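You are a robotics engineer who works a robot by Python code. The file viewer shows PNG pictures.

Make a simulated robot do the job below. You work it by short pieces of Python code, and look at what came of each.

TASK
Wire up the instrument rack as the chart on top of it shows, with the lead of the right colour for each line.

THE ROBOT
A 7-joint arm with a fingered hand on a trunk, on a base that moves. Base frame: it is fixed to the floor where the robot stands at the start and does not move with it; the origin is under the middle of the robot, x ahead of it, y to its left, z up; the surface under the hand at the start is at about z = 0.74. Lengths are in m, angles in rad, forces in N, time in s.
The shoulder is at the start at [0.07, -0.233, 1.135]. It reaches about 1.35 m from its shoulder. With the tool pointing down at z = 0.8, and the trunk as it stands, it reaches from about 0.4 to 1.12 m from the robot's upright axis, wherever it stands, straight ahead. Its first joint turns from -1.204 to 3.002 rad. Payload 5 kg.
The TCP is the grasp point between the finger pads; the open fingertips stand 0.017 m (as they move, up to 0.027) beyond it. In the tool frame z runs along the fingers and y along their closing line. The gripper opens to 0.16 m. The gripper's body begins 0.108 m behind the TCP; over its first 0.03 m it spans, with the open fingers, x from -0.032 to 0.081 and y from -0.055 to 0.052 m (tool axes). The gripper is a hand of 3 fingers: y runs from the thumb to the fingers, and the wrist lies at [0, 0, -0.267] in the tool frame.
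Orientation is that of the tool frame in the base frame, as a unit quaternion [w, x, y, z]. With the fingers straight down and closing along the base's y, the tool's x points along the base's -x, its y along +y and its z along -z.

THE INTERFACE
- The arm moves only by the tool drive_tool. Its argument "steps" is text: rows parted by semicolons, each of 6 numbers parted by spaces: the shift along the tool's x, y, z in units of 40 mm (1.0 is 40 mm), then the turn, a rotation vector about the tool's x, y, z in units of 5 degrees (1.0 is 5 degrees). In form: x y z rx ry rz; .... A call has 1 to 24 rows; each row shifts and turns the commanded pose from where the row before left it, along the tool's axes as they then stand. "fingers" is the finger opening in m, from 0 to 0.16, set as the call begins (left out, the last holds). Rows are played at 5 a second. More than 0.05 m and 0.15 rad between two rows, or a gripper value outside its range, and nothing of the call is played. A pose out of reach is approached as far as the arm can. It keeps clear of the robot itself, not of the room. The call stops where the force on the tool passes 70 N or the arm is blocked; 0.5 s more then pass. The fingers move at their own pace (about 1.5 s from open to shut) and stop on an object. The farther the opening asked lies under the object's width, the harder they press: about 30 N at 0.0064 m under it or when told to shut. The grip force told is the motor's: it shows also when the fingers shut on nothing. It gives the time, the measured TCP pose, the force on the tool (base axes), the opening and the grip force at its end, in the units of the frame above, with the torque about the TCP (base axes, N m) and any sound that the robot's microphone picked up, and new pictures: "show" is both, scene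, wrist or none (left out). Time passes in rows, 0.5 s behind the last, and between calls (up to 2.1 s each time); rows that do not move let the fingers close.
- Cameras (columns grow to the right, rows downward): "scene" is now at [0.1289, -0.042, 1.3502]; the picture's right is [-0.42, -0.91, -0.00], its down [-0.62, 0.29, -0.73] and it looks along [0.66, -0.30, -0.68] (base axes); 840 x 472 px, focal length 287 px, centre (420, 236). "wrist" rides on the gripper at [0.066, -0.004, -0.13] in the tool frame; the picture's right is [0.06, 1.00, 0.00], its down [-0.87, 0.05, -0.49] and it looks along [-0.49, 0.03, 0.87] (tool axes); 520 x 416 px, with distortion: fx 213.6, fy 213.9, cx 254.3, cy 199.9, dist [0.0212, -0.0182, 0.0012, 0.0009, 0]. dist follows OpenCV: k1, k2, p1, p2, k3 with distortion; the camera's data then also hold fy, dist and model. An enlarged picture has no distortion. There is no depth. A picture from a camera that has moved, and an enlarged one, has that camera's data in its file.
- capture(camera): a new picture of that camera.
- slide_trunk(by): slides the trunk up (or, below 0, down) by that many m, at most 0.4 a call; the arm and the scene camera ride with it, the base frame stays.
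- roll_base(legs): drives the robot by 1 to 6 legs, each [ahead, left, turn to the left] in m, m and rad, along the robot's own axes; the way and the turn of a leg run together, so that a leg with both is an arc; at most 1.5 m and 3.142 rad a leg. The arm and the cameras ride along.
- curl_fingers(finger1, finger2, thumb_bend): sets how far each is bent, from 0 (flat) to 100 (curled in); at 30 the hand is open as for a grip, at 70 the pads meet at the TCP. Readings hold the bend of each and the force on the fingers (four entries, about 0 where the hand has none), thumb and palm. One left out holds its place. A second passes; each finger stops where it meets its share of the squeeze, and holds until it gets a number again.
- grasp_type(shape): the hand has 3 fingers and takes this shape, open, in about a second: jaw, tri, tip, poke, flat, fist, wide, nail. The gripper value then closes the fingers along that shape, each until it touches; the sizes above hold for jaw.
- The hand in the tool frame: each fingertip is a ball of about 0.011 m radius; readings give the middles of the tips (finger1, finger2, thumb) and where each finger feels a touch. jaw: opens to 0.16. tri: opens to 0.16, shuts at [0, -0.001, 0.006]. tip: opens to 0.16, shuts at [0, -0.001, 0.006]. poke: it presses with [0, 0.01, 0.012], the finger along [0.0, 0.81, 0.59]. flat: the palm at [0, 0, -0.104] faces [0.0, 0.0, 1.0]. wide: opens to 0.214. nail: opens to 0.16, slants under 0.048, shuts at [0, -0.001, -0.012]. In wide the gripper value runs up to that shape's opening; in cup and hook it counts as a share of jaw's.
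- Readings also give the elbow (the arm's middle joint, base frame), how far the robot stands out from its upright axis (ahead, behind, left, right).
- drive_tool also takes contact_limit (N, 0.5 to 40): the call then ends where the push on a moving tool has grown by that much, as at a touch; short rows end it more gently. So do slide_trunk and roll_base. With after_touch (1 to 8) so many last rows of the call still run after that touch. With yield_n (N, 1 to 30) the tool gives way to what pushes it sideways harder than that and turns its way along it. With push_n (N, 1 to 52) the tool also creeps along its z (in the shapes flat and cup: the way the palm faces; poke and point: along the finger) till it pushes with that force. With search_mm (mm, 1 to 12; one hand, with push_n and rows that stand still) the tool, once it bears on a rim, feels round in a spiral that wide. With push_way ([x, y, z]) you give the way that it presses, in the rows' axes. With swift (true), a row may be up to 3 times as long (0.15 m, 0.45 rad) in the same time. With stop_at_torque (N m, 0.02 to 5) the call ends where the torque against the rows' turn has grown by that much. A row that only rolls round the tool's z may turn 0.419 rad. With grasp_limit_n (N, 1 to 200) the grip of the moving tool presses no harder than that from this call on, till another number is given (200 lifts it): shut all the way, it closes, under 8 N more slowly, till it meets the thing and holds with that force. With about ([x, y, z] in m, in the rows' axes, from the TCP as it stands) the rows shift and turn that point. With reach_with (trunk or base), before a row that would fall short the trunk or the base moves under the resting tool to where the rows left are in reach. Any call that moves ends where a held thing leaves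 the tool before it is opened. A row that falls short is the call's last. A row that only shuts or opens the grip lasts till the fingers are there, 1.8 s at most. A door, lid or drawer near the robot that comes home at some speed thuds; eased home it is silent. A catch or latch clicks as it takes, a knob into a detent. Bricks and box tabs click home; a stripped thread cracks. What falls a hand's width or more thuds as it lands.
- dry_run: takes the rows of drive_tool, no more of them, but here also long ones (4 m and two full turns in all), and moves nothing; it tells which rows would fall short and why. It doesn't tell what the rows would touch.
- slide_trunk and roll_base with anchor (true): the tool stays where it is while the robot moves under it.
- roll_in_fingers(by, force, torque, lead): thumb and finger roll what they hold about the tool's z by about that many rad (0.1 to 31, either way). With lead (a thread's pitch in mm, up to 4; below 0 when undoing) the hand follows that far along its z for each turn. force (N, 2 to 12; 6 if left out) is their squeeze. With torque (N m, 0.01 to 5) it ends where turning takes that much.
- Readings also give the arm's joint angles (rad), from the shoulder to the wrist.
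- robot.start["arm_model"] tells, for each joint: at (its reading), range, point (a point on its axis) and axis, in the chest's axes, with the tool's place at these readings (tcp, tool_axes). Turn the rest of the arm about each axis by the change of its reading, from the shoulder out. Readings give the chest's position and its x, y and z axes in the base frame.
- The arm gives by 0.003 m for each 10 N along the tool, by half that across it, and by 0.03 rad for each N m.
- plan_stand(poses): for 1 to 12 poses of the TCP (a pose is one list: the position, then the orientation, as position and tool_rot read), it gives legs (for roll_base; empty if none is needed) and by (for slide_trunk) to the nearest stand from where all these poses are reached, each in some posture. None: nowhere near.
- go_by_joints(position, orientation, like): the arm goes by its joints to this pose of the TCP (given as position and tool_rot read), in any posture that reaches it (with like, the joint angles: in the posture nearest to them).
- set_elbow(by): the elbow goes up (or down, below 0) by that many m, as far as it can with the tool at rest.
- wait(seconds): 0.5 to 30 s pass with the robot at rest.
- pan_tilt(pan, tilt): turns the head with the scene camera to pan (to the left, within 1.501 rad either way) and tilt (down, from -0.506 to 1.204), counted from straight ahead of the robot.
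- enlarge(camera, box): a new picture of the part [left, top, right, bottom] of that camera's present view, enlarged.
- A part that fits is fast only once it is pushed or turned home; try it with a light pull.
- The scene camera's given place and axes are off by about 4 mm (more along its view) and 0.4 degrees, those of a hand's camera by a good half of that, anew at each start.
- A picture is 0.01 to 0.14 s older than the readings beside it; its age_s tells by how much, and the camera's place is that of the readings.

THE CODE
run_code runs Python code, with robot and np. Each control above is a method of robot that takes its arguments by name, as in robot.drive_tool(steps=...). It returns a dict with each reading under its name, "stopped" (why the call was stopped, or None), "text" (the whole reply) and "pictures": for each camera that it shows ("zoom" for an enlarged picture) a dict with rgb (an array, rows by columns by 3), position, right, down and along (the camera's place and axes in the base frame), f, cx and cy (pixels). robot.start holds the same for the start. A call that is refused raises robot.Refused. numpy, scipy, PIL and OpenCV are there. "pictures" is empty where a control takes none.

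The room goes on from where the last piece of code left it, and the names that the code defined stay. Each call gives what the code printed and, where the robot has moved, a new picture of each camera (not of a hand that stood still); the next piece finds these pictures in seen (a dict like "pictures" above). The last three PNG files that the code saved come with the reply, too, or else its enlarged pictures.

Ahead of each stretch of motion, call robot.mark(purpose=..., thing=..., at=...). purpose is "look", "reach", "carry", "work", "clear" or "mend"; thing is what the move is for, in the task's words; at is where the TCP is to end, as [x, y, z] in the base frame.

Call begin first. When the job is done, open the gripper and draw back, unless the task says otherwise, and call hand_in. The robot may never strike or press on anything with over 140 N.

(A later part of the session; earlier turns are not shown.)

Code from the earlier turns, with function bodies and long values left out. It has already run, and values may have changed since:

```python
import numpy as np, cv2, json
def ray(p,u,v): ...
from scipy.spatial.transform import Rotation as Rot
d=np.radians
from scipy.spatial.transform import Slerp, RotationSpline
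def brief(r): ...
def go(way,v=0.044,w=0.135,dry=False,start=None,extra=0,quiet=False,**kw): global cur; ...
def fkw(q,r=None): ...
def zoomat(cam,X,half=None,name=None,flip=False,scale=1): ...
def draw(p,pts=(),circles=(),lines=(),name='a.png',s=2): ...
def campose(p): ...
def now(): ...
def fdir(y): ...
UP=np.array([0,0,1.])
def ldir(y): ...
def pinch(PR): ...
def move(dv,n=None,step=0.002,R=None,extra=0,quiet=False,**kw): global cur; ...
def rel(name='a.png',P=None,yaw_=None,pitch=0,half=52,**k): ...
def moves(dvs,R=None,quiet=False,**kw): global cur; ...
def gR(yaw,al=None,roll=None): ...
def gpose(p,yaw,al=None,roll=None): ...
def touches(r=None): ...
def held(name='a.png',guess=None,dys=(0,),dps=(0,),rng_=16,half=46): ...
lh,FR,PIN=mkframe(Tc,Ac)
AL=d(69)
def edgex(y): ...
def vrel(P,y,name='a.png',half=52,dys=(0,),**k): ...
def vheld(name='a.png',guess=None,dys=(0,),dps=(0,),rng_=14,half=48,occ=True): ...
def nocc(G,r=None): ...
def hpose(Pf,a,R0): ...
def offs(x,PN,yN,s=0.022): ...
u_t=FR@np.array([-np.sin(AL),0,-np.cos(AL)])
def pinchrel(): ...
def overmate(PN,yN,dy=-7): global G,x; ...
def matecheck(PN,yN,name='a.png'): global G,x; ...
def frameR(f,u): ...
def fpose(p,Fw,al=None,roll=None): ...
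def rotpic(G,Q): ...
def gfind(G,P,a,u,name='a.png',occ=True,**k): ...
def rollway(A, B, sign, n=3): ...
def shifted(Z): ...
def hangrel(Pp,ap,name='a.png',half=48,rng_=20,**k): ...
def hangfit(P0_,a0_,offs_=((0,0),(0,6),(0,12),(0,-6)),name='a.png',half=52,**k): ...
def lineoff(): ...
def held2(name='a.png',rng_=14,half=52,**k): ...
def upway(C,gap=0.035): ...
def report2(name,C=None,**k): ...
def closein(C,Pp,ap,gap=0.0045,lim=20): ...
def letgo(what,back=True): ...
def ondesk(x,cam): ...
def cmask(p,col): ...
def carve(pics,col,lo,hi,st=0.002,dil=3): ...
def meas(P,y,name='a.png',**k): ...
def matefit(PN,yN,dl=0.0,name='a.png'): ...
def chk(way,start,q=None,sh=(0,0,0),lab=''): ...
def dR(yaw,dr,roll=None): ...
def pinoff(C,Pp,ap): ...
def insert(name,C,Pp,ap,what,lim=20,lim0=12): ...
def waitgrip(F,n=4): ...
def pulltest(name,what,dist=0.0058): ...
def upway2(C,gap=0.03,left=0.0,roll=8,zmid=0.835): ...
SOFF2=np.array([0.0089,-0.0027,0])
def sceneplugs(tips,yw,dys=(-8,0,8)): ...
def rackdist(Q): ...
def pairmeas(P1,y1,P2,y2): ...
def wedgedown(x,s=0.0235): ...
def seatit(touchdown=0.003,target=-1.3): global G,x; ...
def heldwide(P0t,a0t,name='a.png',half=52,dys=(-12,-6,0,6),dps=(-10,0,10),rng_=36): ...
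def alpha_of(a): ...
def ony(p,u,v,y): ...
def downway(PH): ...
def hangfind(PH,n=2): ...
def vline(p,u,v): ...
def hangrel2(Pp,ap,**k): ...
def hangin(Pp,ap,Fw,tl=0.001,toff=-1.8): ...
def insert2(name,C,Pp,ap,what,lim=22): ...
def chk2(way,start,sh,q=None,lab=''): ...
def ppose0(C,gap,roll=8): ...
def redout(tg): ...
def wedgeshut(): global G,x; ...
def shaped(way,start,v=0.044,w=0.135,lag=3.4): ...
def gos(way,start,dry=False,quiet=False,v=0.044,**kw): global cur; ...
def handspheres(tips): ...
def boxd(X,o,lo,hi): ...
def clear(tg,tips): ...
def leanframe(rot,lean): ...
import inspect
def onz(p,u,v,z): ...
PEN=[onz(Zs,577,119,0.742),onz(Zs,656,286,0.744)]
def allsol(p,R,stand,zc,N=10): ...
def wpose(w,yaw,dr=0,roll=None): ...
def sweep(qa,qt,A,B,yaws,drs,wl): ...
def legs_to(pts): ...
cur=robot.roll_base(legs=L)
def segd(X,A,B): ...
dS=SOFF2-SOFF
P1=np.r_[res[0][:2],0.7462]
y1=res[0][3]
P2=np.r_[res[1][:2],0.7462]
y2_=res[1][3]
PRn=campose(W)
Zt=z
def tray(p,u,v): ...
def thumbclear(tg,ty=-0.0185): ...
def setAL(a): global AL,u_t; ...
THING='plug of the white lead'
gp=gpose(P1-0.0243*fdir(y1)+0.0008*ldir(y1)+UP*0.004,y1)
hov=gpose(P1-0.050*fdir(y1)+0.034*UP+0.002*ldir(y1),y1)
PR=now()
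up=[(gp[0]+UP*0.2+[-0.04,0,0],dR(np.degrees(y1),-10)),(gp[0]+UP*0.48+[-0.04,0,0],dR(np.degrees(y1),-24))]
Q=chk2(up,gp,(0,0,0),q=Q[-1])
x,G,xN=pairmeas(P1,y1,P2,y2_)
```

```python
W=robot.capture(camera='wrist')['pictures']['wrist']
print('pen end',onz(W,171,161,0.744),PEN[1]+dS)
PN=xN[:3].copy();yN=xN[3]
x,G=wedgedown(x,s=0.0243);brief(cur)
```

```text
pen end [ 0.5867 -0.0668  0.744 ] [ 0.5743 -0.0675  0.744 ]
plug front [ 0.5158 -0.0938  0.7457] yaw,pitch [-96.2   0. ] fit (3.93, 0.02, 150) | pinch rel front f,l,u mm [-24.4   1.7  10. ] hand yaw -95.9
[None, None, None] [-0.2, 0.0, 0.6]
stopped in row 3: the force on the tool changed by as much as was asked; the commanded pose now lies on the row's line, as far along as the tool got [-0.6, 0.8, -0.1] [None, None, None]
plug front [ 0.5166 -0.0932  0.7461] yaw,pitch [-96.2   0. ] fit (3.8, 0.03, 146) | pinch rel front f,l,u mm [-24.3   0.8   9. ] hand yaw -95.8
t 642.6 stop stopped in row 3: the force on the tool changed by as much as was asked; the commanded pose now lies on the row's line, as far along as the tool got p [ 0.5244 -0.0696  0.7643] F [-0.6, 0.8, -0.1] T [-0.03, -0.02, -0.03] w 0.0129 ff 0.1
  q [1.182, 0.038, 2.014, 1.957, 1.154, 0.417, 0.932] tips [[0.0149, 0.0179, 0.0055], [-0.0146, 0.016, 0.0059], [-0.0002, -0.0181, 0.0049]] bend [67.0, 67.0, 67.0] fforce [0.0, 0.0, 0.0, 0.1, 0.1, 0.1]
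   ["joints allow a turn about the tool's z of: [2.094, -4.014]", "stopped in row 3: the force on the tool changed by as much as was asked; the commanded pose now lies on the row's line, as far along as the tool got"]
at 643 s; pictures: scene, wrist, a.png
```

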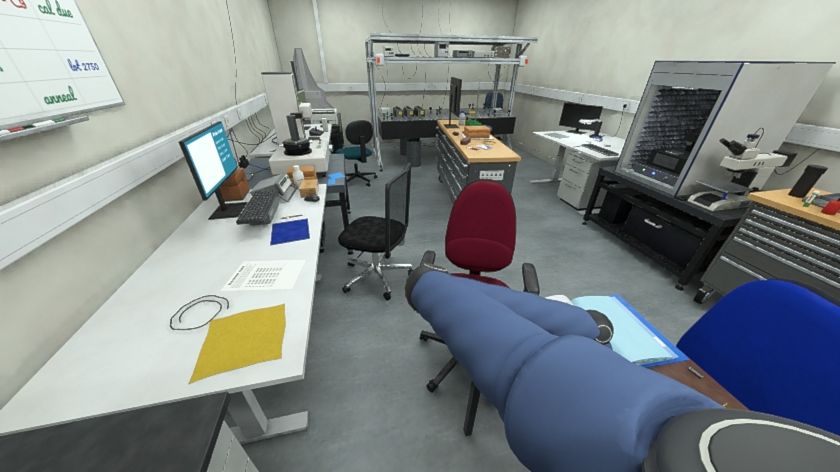

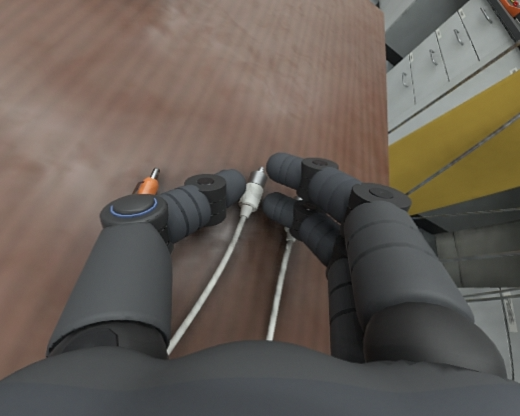

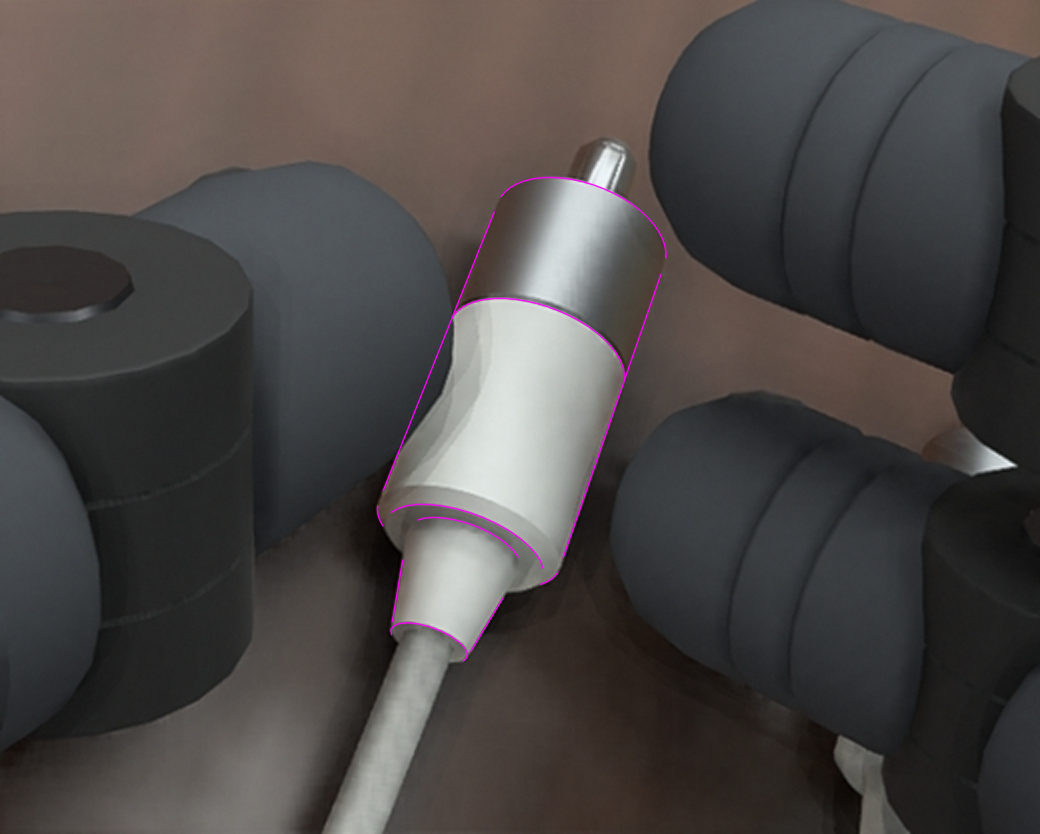

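```python
print(SOFF2);PEN=[p+SOFF2*[1,1,0]-dS for p in PEN];print(thumbclear(now()))
move(-UP*0.007,step=0.0014,contact_limit=3,quiet=True);print(cur['stopped'],cur['contact_force'],touches())
x,G=meas(x[:3],x[3]);print(thumbclear(now()))
```

```text
[ 0.0089 -0.0027  0.    ]
('pen 9.3 (drum 4.3) desk', [4.3, 11.6, 19.0, 56.3])
stopped in row 2: the force on the tool changed by as much as was asked; the commanded pose now lies on the row's line, as far along as the tool got [0.7, -0.7, 1.6] [None, None, [-0.0068, -0.0199, 0.0193]]
plug front [ 0.5162 -0.0931  0.7463] yaw,pitch [-96.2   0. ] fit (3.83, 0.02, 149) | pinch rel front f,l,u mm [-24.7   1.1   8.3] hand yaw -95.9
('pen 8.8 (drum 3.8) desk', [3.9, 11.1, 18.5, 55.8])
at 644 s; pictures: scene, wrist, a.png
```

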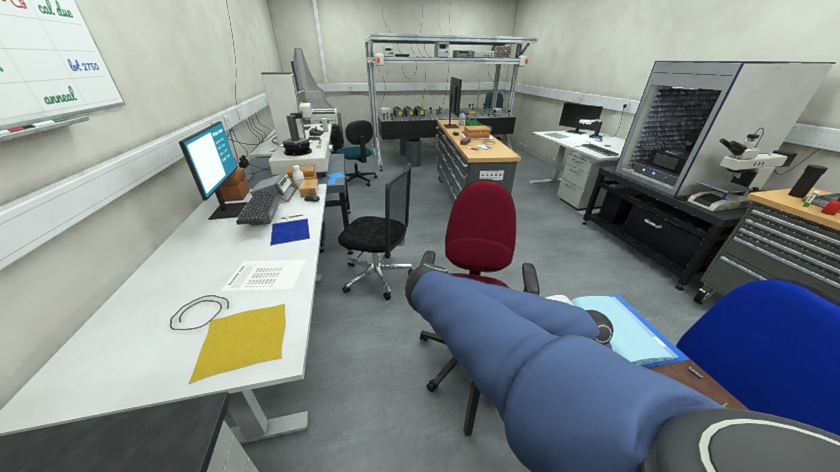

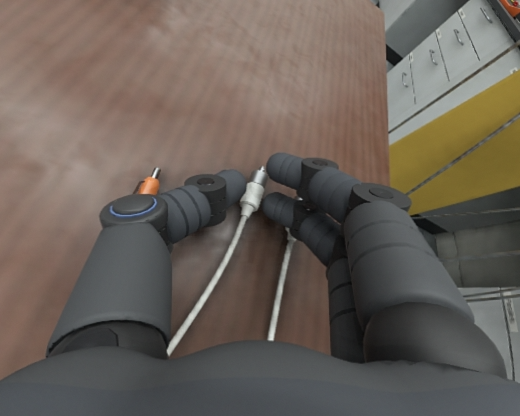

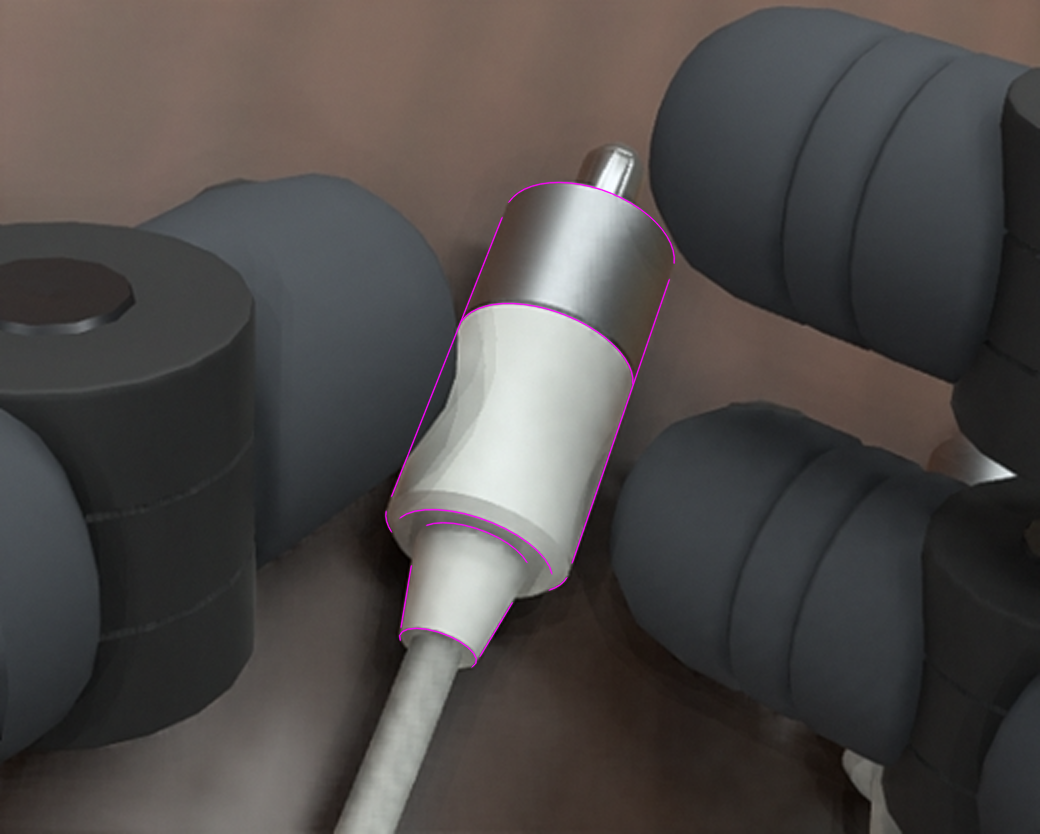

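```python
Gp=zoomat('wrist',PEN[1]+[0,0.012,0],half=40)
A,B=PEN[0]+dS+UP*0.002,PEN[1]+dS;t=(B-A)/np.linalg.norm(B-A);n_=np.cross(t,UP)
draw(Gp,lines=[np.array([B+n_*s,B-t*0.06+n_*s]) for s in (-0.005,0,0.005)],name='b.png')
for al in (69,67,65,63,61):
    for dy in (0,-4,-7):
        tg=gpose(x[:3]-0.0243*fdir(y1)+0.0008*ldir(y1)+UP*0.0045,y1+d(dy),al=d(al))
        print(al,dy,thumbclear(tg),'nail %.1f'%(((tg[0]+tg[1]@[-0.0068,-0.0199,0.0193])[2]-0.739)*1e3))
PR=now();print('nail now %.1f'%(((PR[0]+PR[1]@[-0.0068,-0.0199,0.0193])[2]-0.739)*1e3))
```

```text
69 0 ('pen -8.0 (drum -2.9) desk', [-0.2, 1.7, 1.0, 26.6]) nail -0.7
69 -4 ('pen -9.2 (drum -4.5) desk', [-0.2, 1.7, 1.0, 26.6]) nail -0.7
69 -7 ('pen -9.5 (drum -3.0) desk', [-0.2, 1.7, 1.0, 26.6]) nail -0.7
67 0 ('pen -6.3 (drum -4.8) desk', [-0.2, 2.5, 3.0, 30.3]) nail -1.0
67 -4 ('pen -7.3 (drum -3.2) desk', [-0.2, 2.5, 3.0, 30.3]) nail -1.0
67 -7 ('pen -7.5 (drum -1.4) desk', [-0.2, 2.5, 3.0, 30.3]) nail -1.0
65 0 ('pen -4.4 (drum -4.8) desk', [-0.2, 3.3, 4.9, 34.0]) nail -1.3
65 -4 ('pen -5.4 (drum -1.5) desk', [-0.2, 3.3, 4.9, 34.0]) nail -1.3
65 -7 ('pen -5.6 (drum -0.4) desk', [-0.2, 3.3, 4.9, 34.0]) nail -1.3
63 0 ('pen -2.6 (drum -4.5) desk', [-0.1, 4.1, 6.8, 37.6]) nail -1.6
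63 -4 ('pen -3.4 (drum -2.3) desk', [-0.1, 4.1, 6.8, 37.6]) nail -1.6
63 -7 ('pen -3.7 (drum -2.2) desk', [-0.1, 4.1, 6.8, 37.6]) nail -1.6
61 0 ('pen -0.7 (drum -4.6) desk', [-0.1, 4.9, 8.8, 41.2]) nail -1.9
61 -4 ('pen -1.5 (drum -4.3) desk', [-0.1, 4.9, 8.8, 41.2]) nail -1.9
61 -7 ('pen -1.7 (drum -4.0) desk', [-0.1, 4.9, 8.8, 41.2]) nail -1.9
nail now 1.1
at 644 s; pictures: b.png
```

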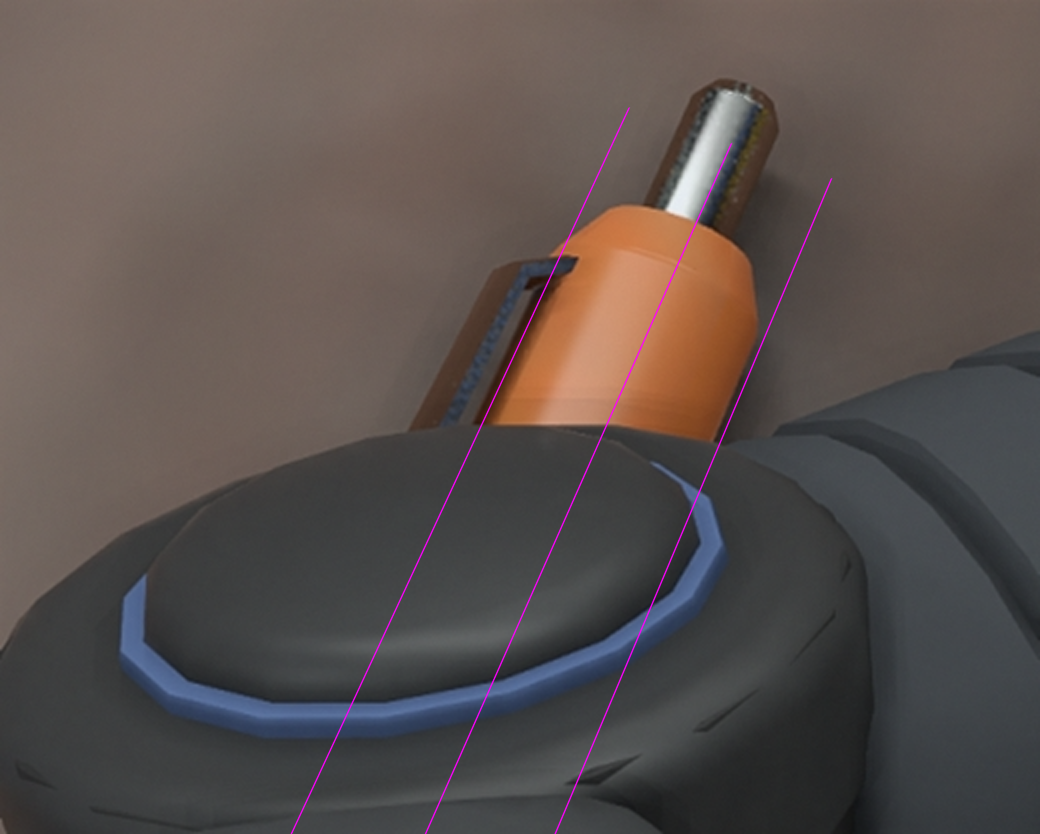

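```python
def udepth(al,dy,rl):
    tg=gpose(x[:3]-0.0243*fdir(y1)+0.0008*ldir(y1),y1+d(dy),al=d(al),roll=d(rl))
    nt=(tg[0]+tg[1]@[-0.0068,-0.0199,0.0193])[2];nf=min((tg[0]+tg[1]@[-0.0215,0.018,0.0205])[2],(tg[0]+tg[1]@[-0.0147,0.016,0.0062])[2]-0.011)
    u=0.7401-min(nt,nf);tg=(tg[0]+UP*(u-0.001),tg[1]);return 'u touch %.1f (thumb-finger %.1f)'%(u*1e3,(nt-nf)*1e3),thumbclear(tg)[0]
for al in (69,66,63,60,55):
    for dy,rl in ((0,4.5),(6,4.5),(10,4.5),(0,7),(6,7),(10,7)):
        print(al,dy,rl,udepth(al,dy,rl))
```

```text
69 0 4.5 ('u touch 6.3 (thumb-finger -2.0)', 'pen -7.4 (drum -3.2) desk')
69 6 4.5 ('u touch 6.3 (thumb-finger -2.0)', 'pen -4.1 (drum -2.0) desk')
69 10 4.5 ('u touch 6.3 (thumb-finger -2.0)', 'pen -1.1 (drum -0.3) desk')
69 0 7 ('u touch 5.4 (thumb-finger -0.4)', 'pen -5.9 (drum -4.9) desk')
69 6 7 ('u touch 5.4 (thumb-finger -0.4)', 'pen -2.9 (drum -0.1) desk')
69 10 7 ('u touch 5.4 (thumb-finger -0.4)', 'pen -0.1 (drum 1.2) desk')
66 0 4.5 ('u touch 6.8 (thumb-finger -2.5)', 'pen -4.2 (drum -4.8) desk')
66 6 4.5 ('u touch 6.8 (thumb-finger -2.5)', 'pen -1.5 (drum -0.1) desk')
66 10 4.5 ('u touch 6.8 (thumb-finger -2.5)', 'pen 1.2 (drum 2.4) desk')
66 0 7 ('u touch 5.9 (thumb-finger -0.9)', 'pen -2.7 (drum -4.0) desk')
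66 6 7 ('u touch 5.9 (thumb-finger -0.9)', 'pen -0.1 (drum -0.8) desk')
66 10 7 ('u touch 5.9 (thumb-finger -0.9)', 'pen 2.5 (drum 3.7) desk')
63 0 4.5 ('u touch 7.2 (thumb-finger -2.7)', 'pen -0.9 (drum -4.9) desk')
63 6 4.5 ('u touch 7.2 (thumb-finger -2.7)', 'pen 1.4 (drum -0.1) desk')
63 10 4.5 ('u touch 7.2 (thumb-finger -2.7)', 'pen 3.8 (drum 4.2) desk')
63 0 7 ('u touch 6.4 (thumb-finger -1.0)', 'pen 0.6 (drum -4.4) desk')
63 6 7 ('u touch 6.4 (thumb-finger -1.0)', 'pen 2.9 (drum 0.1) desk')
63 10 7 ('u touch 6.4 (thumb-finger -1.0)', 'pen 5.2 (drum 4.2) desk')
60 0 4.5 ('u touch 7.7 (thumb-finger -2.6)', 'pen 2.3 (drum -2.6) desk')
60 6 4.5 ('u touch 7.7 (thumb-finger -2.6)', 'pen 4.4 (drum 1.5) desk')
60 10 4.5 ('u touch 7.7 (thumb-finger -2.6)', 'pen 6.5 (drum 5.3) desk')
60 0 7 ('u touch 6.8 (thumb-finger -0.8)', 'pen 3.9 (drum -1.0) desk')
60 6 7 ('u touch 6.8 (thumb-finger -0.8)', 'pen 6.0 (drum 2.3) desk')
60 10 7 ('u touch 6.8 (thumb-finger -0.8)', 'pen 8.0 (drum 6.0) desk')
55 0 4.5 ('u touch 8.3 (thumb-finger -2.3)', 'pen 7.6 (drum 2.7) desk')
55 6 4.5 ('u touch 8.3 (thumb-finger -2.3)', 'pen 9.4 (drum 5.6) desk')
55 10 4.5 ('u touch 8.3 (thumb-finger -2.3)', 'pen 11.2 (drum 8.6) desk')
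55 0 7 ('u touch 7.5 (thumb-finger -0.6)', 'pen 9.3 (drum 4.2) desk')
55 6 7 ('u touch 7.5 (thumb-finger -0.6)', 'pen 11.0 (drum 6.9) desk')
55 10 7 ('u touch 7.5 (thumb-finger -0.6)', 'pen 12.8 (drum 9.7) desk')
at 644 s; pictures: none, as the robot has not moved
```

```python
W=robot.capture(camera='wrist')['pictures']['wrist'];PRn=campose(W)
for n,(u,v,xs) in dict(f1dist=(318,162,0.0255),f1mid=(378,191,0.0275)).items():
    o,dd=tray(W,u,v);print(n,(o+dd*(xs-o[0])/dd[0]).round(4))
def mateclear(tg,P=None,y=None):
    P=PN if P is None else P;y=yN if y is None else y
    pts=[np.array([-0.0147,0.016,0.0062]),np.array([-0.015,0.0345,-0.0135]),np.array([-0.015,0.054,-0.045])];rs=[0.011,0.0112,0.012];m=9
    for i in range(2):
        for s_ in np.linspace(0,1,8):
            X=tg[0]+tg[1]@(pts[i]+(pts[i+1]-pts[i])*s_);r=rs[i]+(rs[i+1]-rs[i])*s_
            s=np.clip((P-X)@fdir(y),0,0.029);v=X-(P-fdir(y)*s);ax=abs(v@fdir(y));rad=np.sqrt(v@v-ax**2)
            m=min(m,np.hypot(ax,max(rad-0.00725,0))-r)
    return round(m*1e3,1)
for al,dy,rl,u in ((69,0,4.5,5.3),(64,7,7,5.2),(64,7,6,5.5),(63,5,6.5,5.5),(62,3,7,5.6),(66,10,7,4.9)):
    tg=gpose(x[:3]-0.0243*fdir(y1)+0.0008*ldir(y1)+UP*u*1e-3,y1+d(dy),al=d(al),roll=d(rl));print(al,dy,rl,udepth(al,dy,rl),'mate',mateclear(tg))
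```

```text
f1dist [ 0.0255  0.0365 -0.0081]
f1mid [ 0.0275  0.0515 -0.048 ]
69 0 4.5 ('u touch 6.3 (thumb-finger -2.0)', 'pen -7.4 (drum -3.2) desk') mate 3.8
64 7 7 ('u touch 6.3 (thumb-finger -1.0)', 'pen 2.4 (drum 0.6) desk') mate 1.7
64 7 6 ('u touch 6.6 (thumb-finger -1.7)', 'pen 1.9 (drum 0.7) desk') mate 2.4
63 5 6.5 ('u touch 6.6 (thumb-finger -1.3)', 'pen 2.1 (drum -1.0) desk') mate 2.6
62 3 7 ('u touch 6.6 (thumb-finger -0.9)', 'pen 2.7 (drum -1.6) desk') mate 2.7
66 10 7 ('u touch 5.9 (thumb-finger -0.9)', 'pen 2.5 (drum 3.7) desk') mate 0.9
at 644 s; pictures: none, as the robot has not moved
```

```python
setAL(63.5);PR=now()
tg=gpose(pinch(PR)+UP*0.0008,y1+d(5),roll=d(6.5))
go([tg],start=PR,w=0.06,extra=1,quiet=True)
x,G=meas(x[:3],x[3]);v=pinch(campose(G))-x[:3];f,l,u=v@fdir(y1)*1e3,v@ldir(y1)*1e3,v[2]*1e3;print(touches(),cur['contact_force'],thumbclear(now()),mateclear(now()))
if 6<u<12 and abs(l-1)<2.5 and abs(f+24.3)<2.5:
    lat=ldir(y1)*(1.0-l)*1e-3+fdir(y1)*(-24.3-f)*1e-3
    moves([lat*0.7-UP*0.0008,lat*0.3-UP*0.0012]+[-UP*0.0014]*3,contact_limit=3,quiet=True);print(cur['stopped'],cur['contact_force'],touches())
    x,G=meas(x[:3],x[3])
```

```text
plug front [ 0.5158 -0.0935  0.7465] yaw,pitch [-96.2   0. ] fit (3.92, 0.03, 152) | pinch rel front f,l,u mm [-25.1   0.3   9.3] hand yaw -91.3
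[None, None, None] [0.2, -0.2, -0.8] ('pen 5.8 (drum 1.7) desk', [5.6, 10.1, 13.6, 43.6]) 4.8
stopped in row 4: the force on the tool changed by as much as was asked; the commanded pose now lies on the row's line, as far along as the tool got [0.4, 1.0, 2.4] [None, None, [-0.0071, -0.0196, 0.0188]]
plug front [ 0.5165 -0.0943  0.7453] yaw,pitch [-95.9   0. ] fit (4.11, 0.04, 160) | pinch rel front f,l,u mm [-24.6   2.4   6.3] hand yaw -91.4
at 646 s; pictures: scene, wrist, a.png
```

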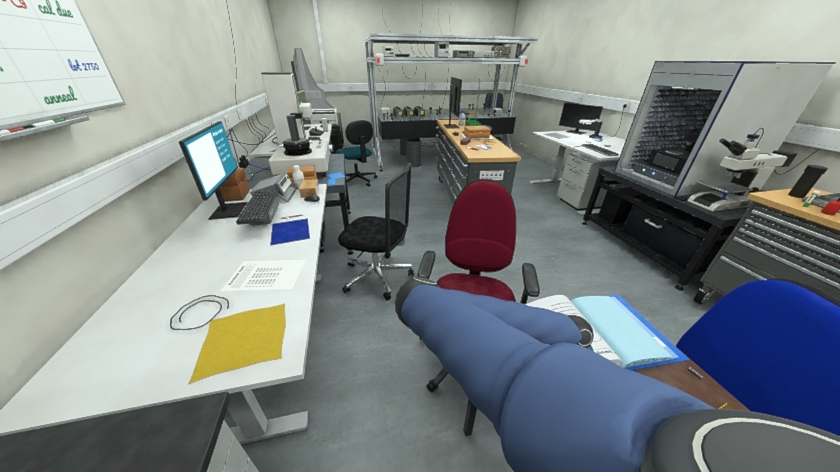

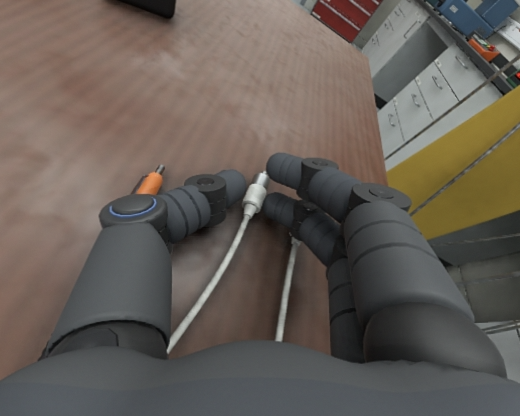

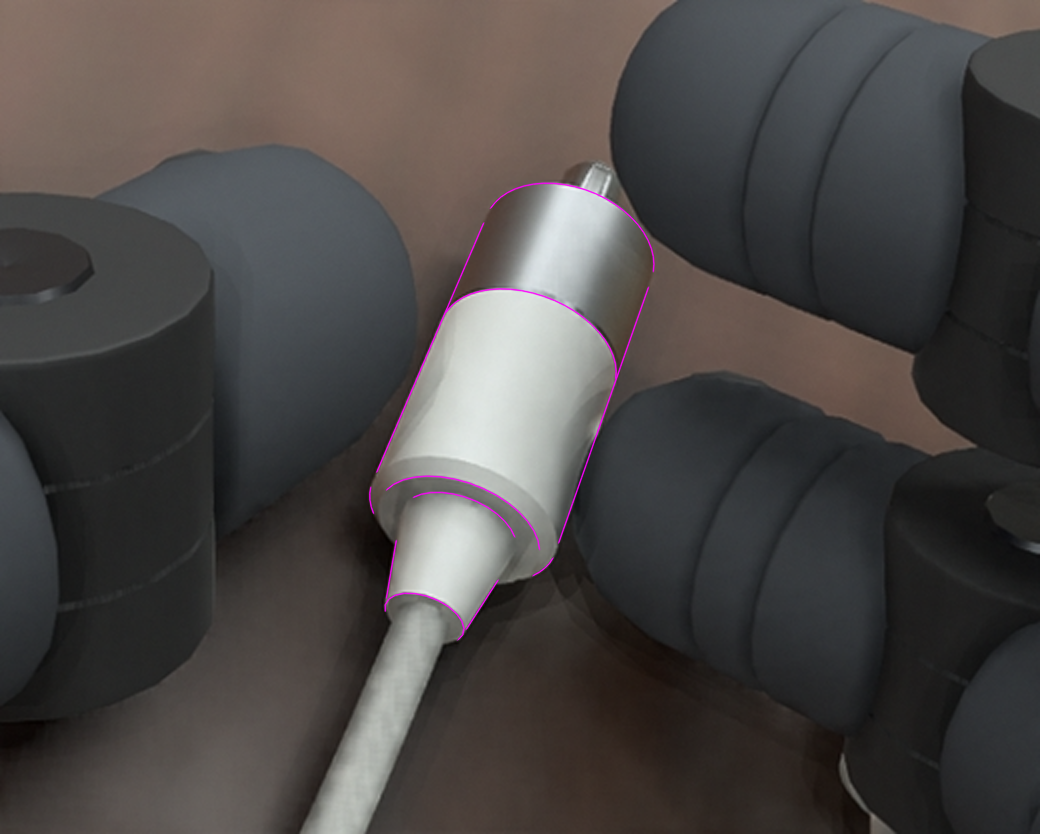

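```python
ok=wedgeshut();brief(cur)
```

```text
t 647.3 stop None p [ 0.5252 -0.0664  0.7607] F [1.1, 1.2, 6.6] T [-0.06, 0.15, 0.01] w 0.0024 ff 2.6
  q [1.134, -0.012, 2.016, 1.883, 1.129, 0.543, 1.009] tips [[0.0152, 0.0087, 0.0059], [-0.0152, 0.0158, 0.0068], [0.0004, -0.012, 0.0049]] bend [71.0, 67.0, 70.0] fforce [0.0, 8.8, 0.0, 0.1, 1.5, 0.1]
   ['mean force: [1.43, 1.47, 7.76]', 'touch: [-, [-0.0197, 0.0127, 0.0175], [-0.0073, -0.0049, 0.0059]]', "joints allow a turn about the tool's z of: [2.094, -4.014]"]
held: P [-0.0036  0.006   0.03  ] a [0.3856 0.2313 0.8932] alpha 63.3 side -2.3 | world [ 0.518  -0.094   0.7458] [-93.7   0. ] (2.81, 0.21, 105) chord 24.5 grip at s=20.6 off-axis [-3.2  0.2 -0.7]
plug above thumb-finger2 line by -6.0 mm; s of tips [13.6 22.9 25. ] dist [27.5 15.5 18.5]
t 647.3 stop None p [ 0.5252 -0.0664  0.7607] F [1.1, 1.2, 6.6] T [-0.06, 0.15, 0.01] w 0.0024 ff 2.6
  q [1.134, -0.012, 2.016, 1.883, 1.129, 0.543, 1.009] tips [[0.0152, 0.0087, 0.0059], [-0.0152, 0.0158, 0.0068], [0.0004, -0.012, 0.0049]] bend [71.0, 67.0, 70.0] fforce [0.0, 8.8, 0.0, 0.1, 1.5, 0.1]
   ['mean force: [1.43, 1.47, 7.76]', 'touch: [-, [-0.0197, 0.0127, 0.0175], [-0.0073, -0.0049, 0.0059]]', "joints allow a turn about the tool's z of: [2.094, -4.014]"]
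at 647 s; pictures: scene, wrist, a.png
```

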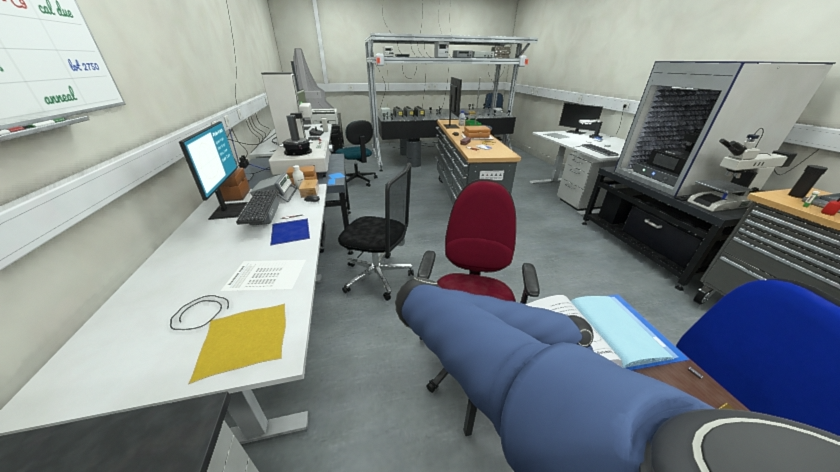

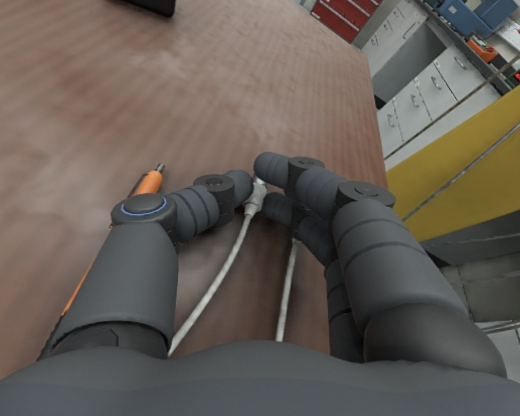

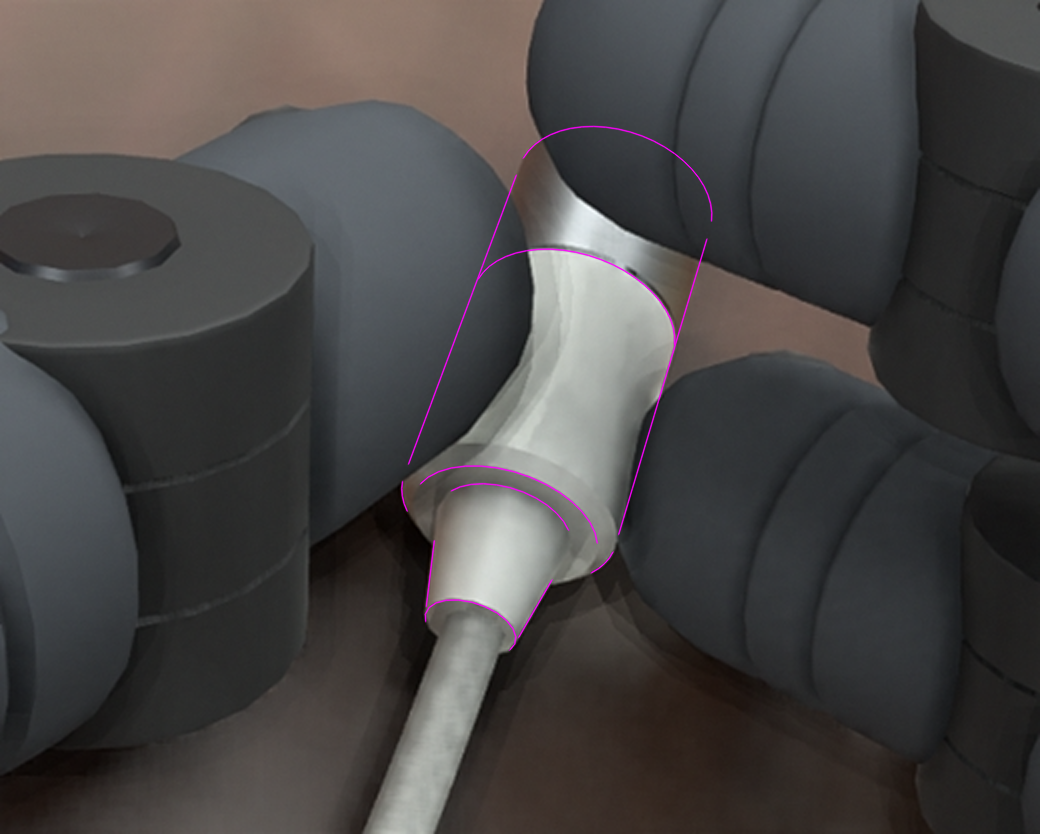

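```python
robot.mark(purpose='carry',thing='plug of the white lead onto its mate, to seat the grip',at=list(np.array(cur['position'])+[-0.043,0,0.016]))
moves([UP*0.002,UP*0.005,UP*0.01],fingers=0,grasp_limit_n=5,quiet=True);brief(cur)
x,G=held();pinchrel()
```

```text
t 648.4 stop None p [ 0.5246 -0.0685  0.7754] F [-0.2, 0.7, 0.3] T [0.01, -0.01, -0.02] w 0.0013 ff 3.2
  q [1.145, -0.021, 1.995, 1.915, 1.131, 0.541, 0.984] tips [[0.0153, 0.0088, 0.0043], [-0.0155, 0.0148, 0.0066], [0.0005, -0.0107, 0.0045]] bend [71.0, 68.0, 70.0] fforce [0.0, 2.7, 0.1, 0.0, 2.7, 0.1]
   ['touch: [-, [-0.0124, 0.0061, 0.0081], [-0.0069, -0.0044, 0.0072]]', "joints allow a turn about the tool's z of: [2.094, -4.014]"]
held: P [-0.0039  0.006   0.0305] a [0.3894 0.2299 0.8919] alpha 63.1 side -2.1 | world [ 0.5169 -0.0953  0.7611] [-93.4  -0. ] (2.55, 0.22, 97) chord 11.9 grip at s=23.8 off-axis [ 1.1 -0.1  3.7]
plug above thumb-finger2 line by -6.6 mm; s of tips [15.2 23.8 25.3] dist [28.8 14.7 18.3]
at 648 s; pictures: scene, wrist, a.png
```

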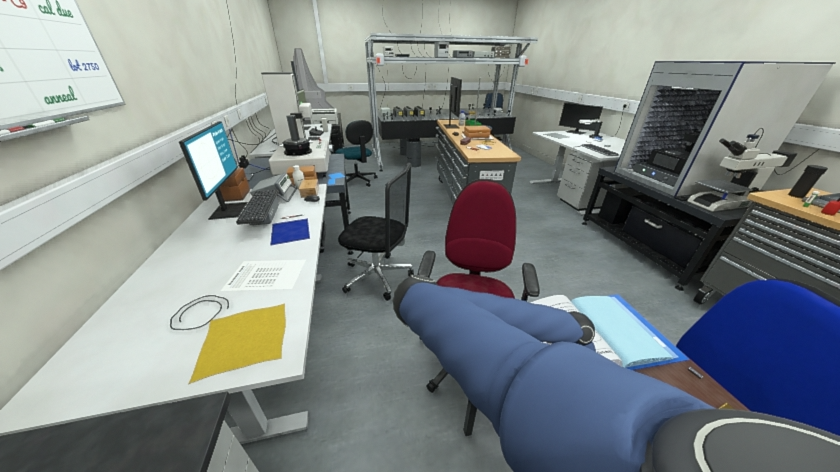

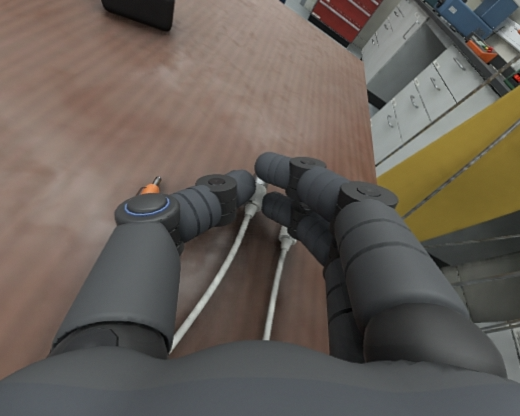

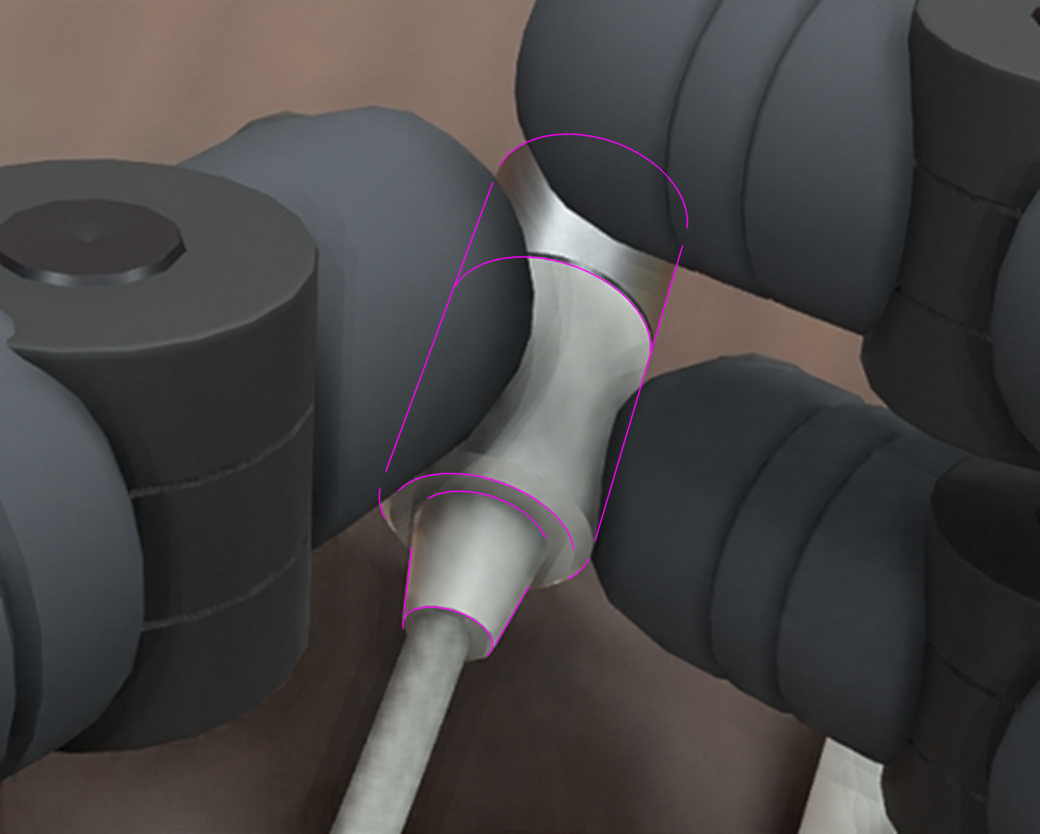

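```python
PR=now();y2=yN+d(-7);pc=PN-0.020*fdir(yN)+UP*(0.0135+0.005)
tg=hpose(pc+0.023*fdir(y2),fdir(y2),gR(y2))
mid=((PR[0]*0.68+tg[0]*0.32)*[1,1,0]+UP*(tg[0][2]+0.004),Slerp([0,1],Rot.from_matrix([PR[1],tg[1]]))(0.32).as_matrix())
print(PR[0],tg[0])
go([mid,tg],start=PR,v=0.015,extra=1)
G2=matecheck(PN,yN,name='b.png')
xN=matefit(PN,yN,0)
```

```text
[ 0.5241 -0.0686  0.7759] [ 0.4831 -0.0666  0.7794]
t 649.5 stop None p [ 0.4811 -0.0656  0.78  ] F [0.4, 0.4, -0.1] T [0.01, 0.0, 0.01] w 0.0012 ff 2.6
  q [1.208, 0.058, 2.061, 1.904, 1.229, 0.609, 1.091] tips [[0.0153, 0.0088, 0.0043], [-0.0155, 0.0148, 0.0066], [0.0005, -0.0107, 0.0045]] bend [71.0, 68.0, 70.0] fforce [0.1, 2.7, 0.1, 0.0, 2.7, 0.1]
   ['touch: [-, [-0.0131, 0.0068, 0.008], [-0.0068, -0.0041, 0.0072]]', "joints allow a turn about the tool's z of: [2.094, -4.014]"]
  err [-0.002   0.001   0.0006] [-0.13  0.53  0.11]
held: P [-0.004   0.0061  0.0305] a [0.3878 0.2334 0.8917] alpha 63.1 side -2.4 | world [ 0.4686 -0.0912  0.764 ] [-104.7    0.4] (2.5, 0.2, 96) chord 12.6 grip at s=23.9 off-axis [ 0.7 -0.2  3.7]
plug above thumb-finger2 line by -6.7 mm; s of tips [15.3 23.8 25.4] dist [28.9 14.7 18.3]
held pinch point rel. mate model f,l,u [-19.7  -1.5  17.4]
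mate shift [-0.5 -0.2 -0. ] 0.16 30 held rel mate [-19.2  -1.4  17.4]
at 650 s; pictures: scene, wrist, b.png, a.png
```

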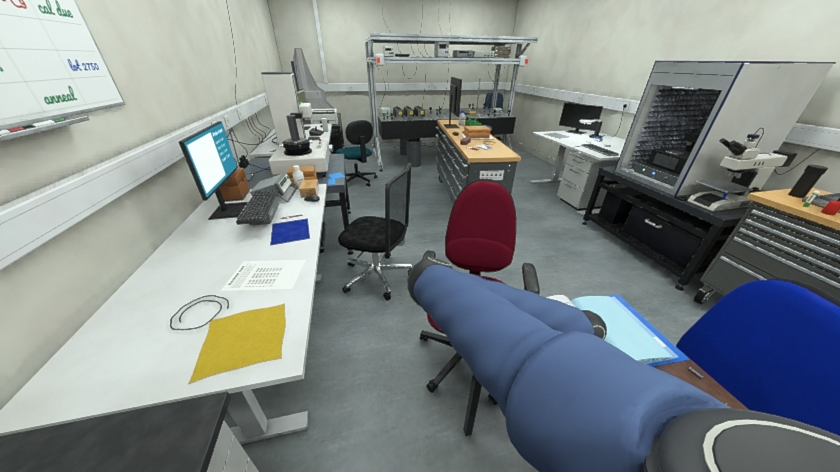

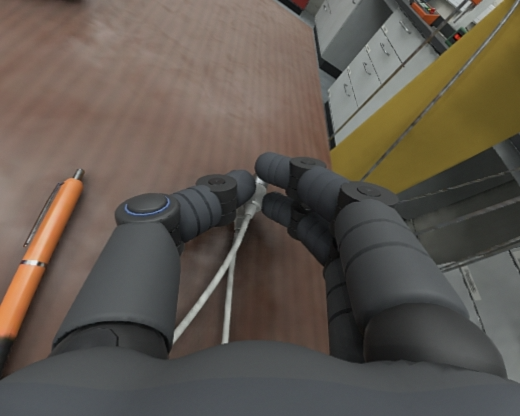

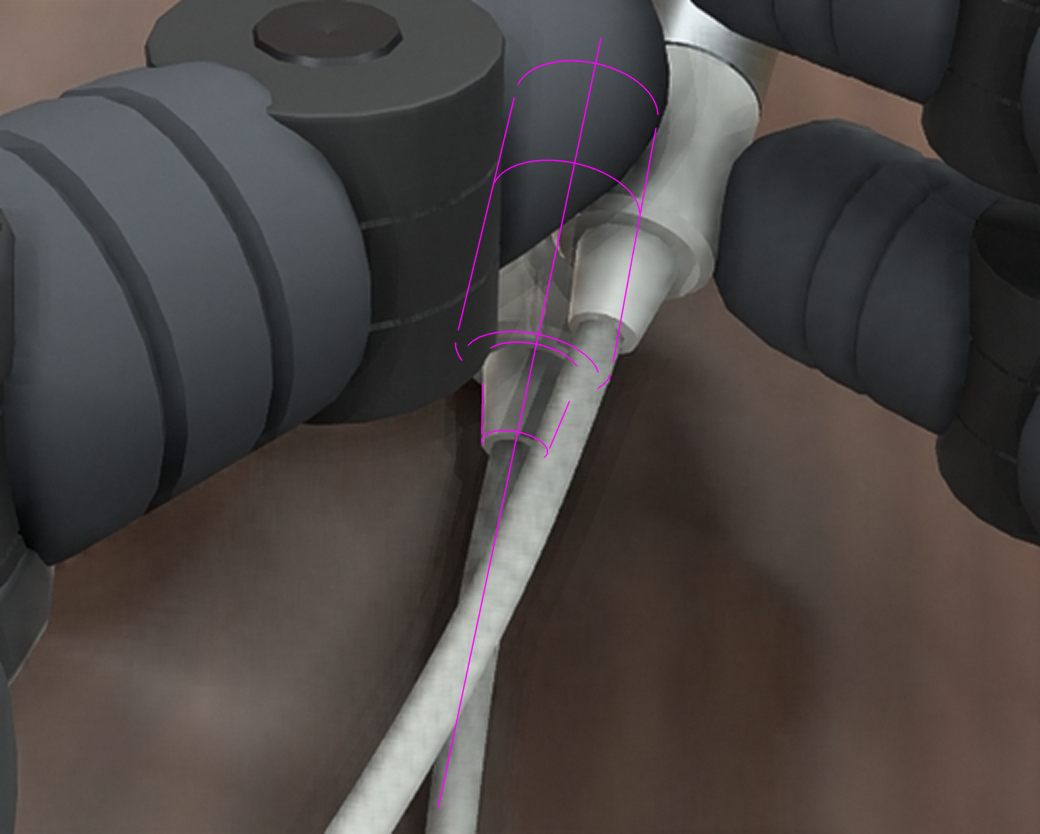

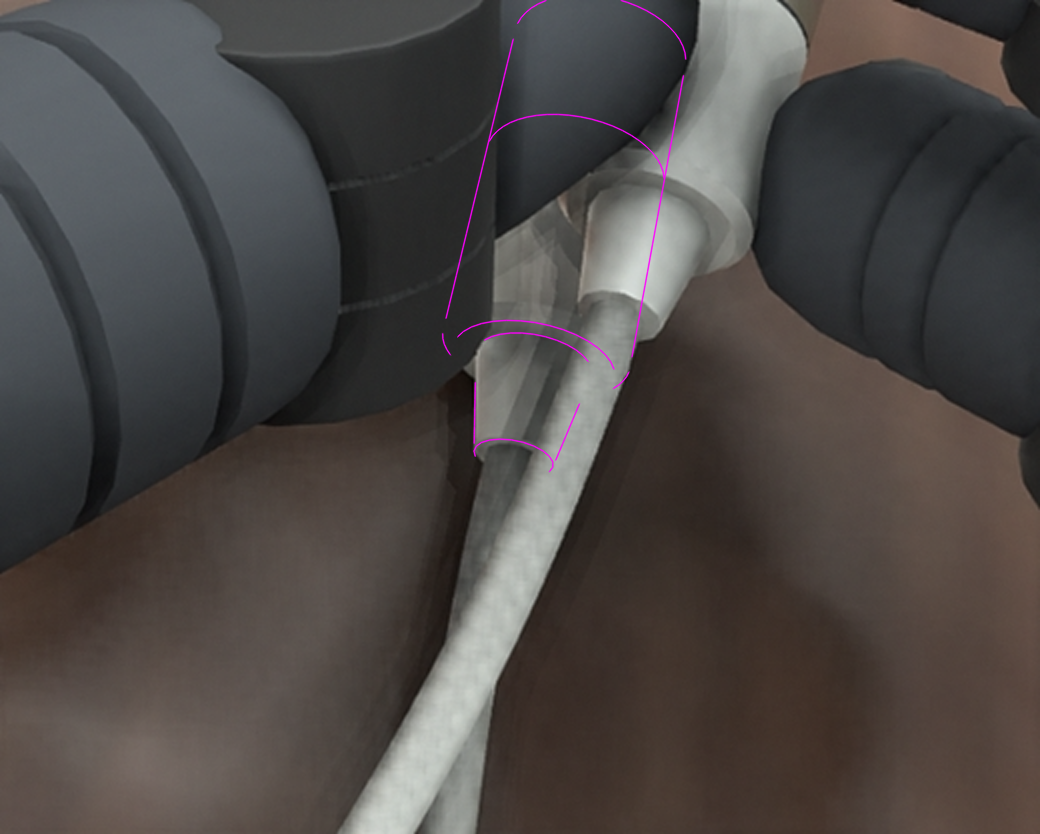

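```python
PN=xN[:3].copy()
moves([ldir(yN)*0.0009-UP*0.0005,ldir(yN)*0.0004-UP*0.0008]+[-UP*0.001]*4,contact_limit=2.2,quiet=True);print(cur['stopped'],cur['contact_force'],touches())
x,G=held(name='b.png');pinchrel();xN=matefit(PN,yN,0)
```

```text
None [-0.4, 0.5, 0.7] [None, [-0.0125, 0.0073, 0.0078], [-0.007, -0.004, 0.0064]]
held: P [-0.0039  0.0062  0.0306] a [0.3948 0.2375 0.8875] alpha 62.5 side -2.4 | world [ 0.4716 -0.0895  0.7591] [-104.7    0.8] (2.49, 0.21, 97) chord 12.6 grip at s=24.3 off-axis [ 0.6 -0.1  4.3]
plug above thumb-finger2 line by -6.8 mm; s of tips [15.2 23.9 25.5] dist [28.9 14.7 18.4]
mate shift [-2.3  0.3 -0. ] 0.23 36 held rel mate [-19.    1.2  12.4]
at 651 s; pictures: scene, wrist, b.png, a.png
```

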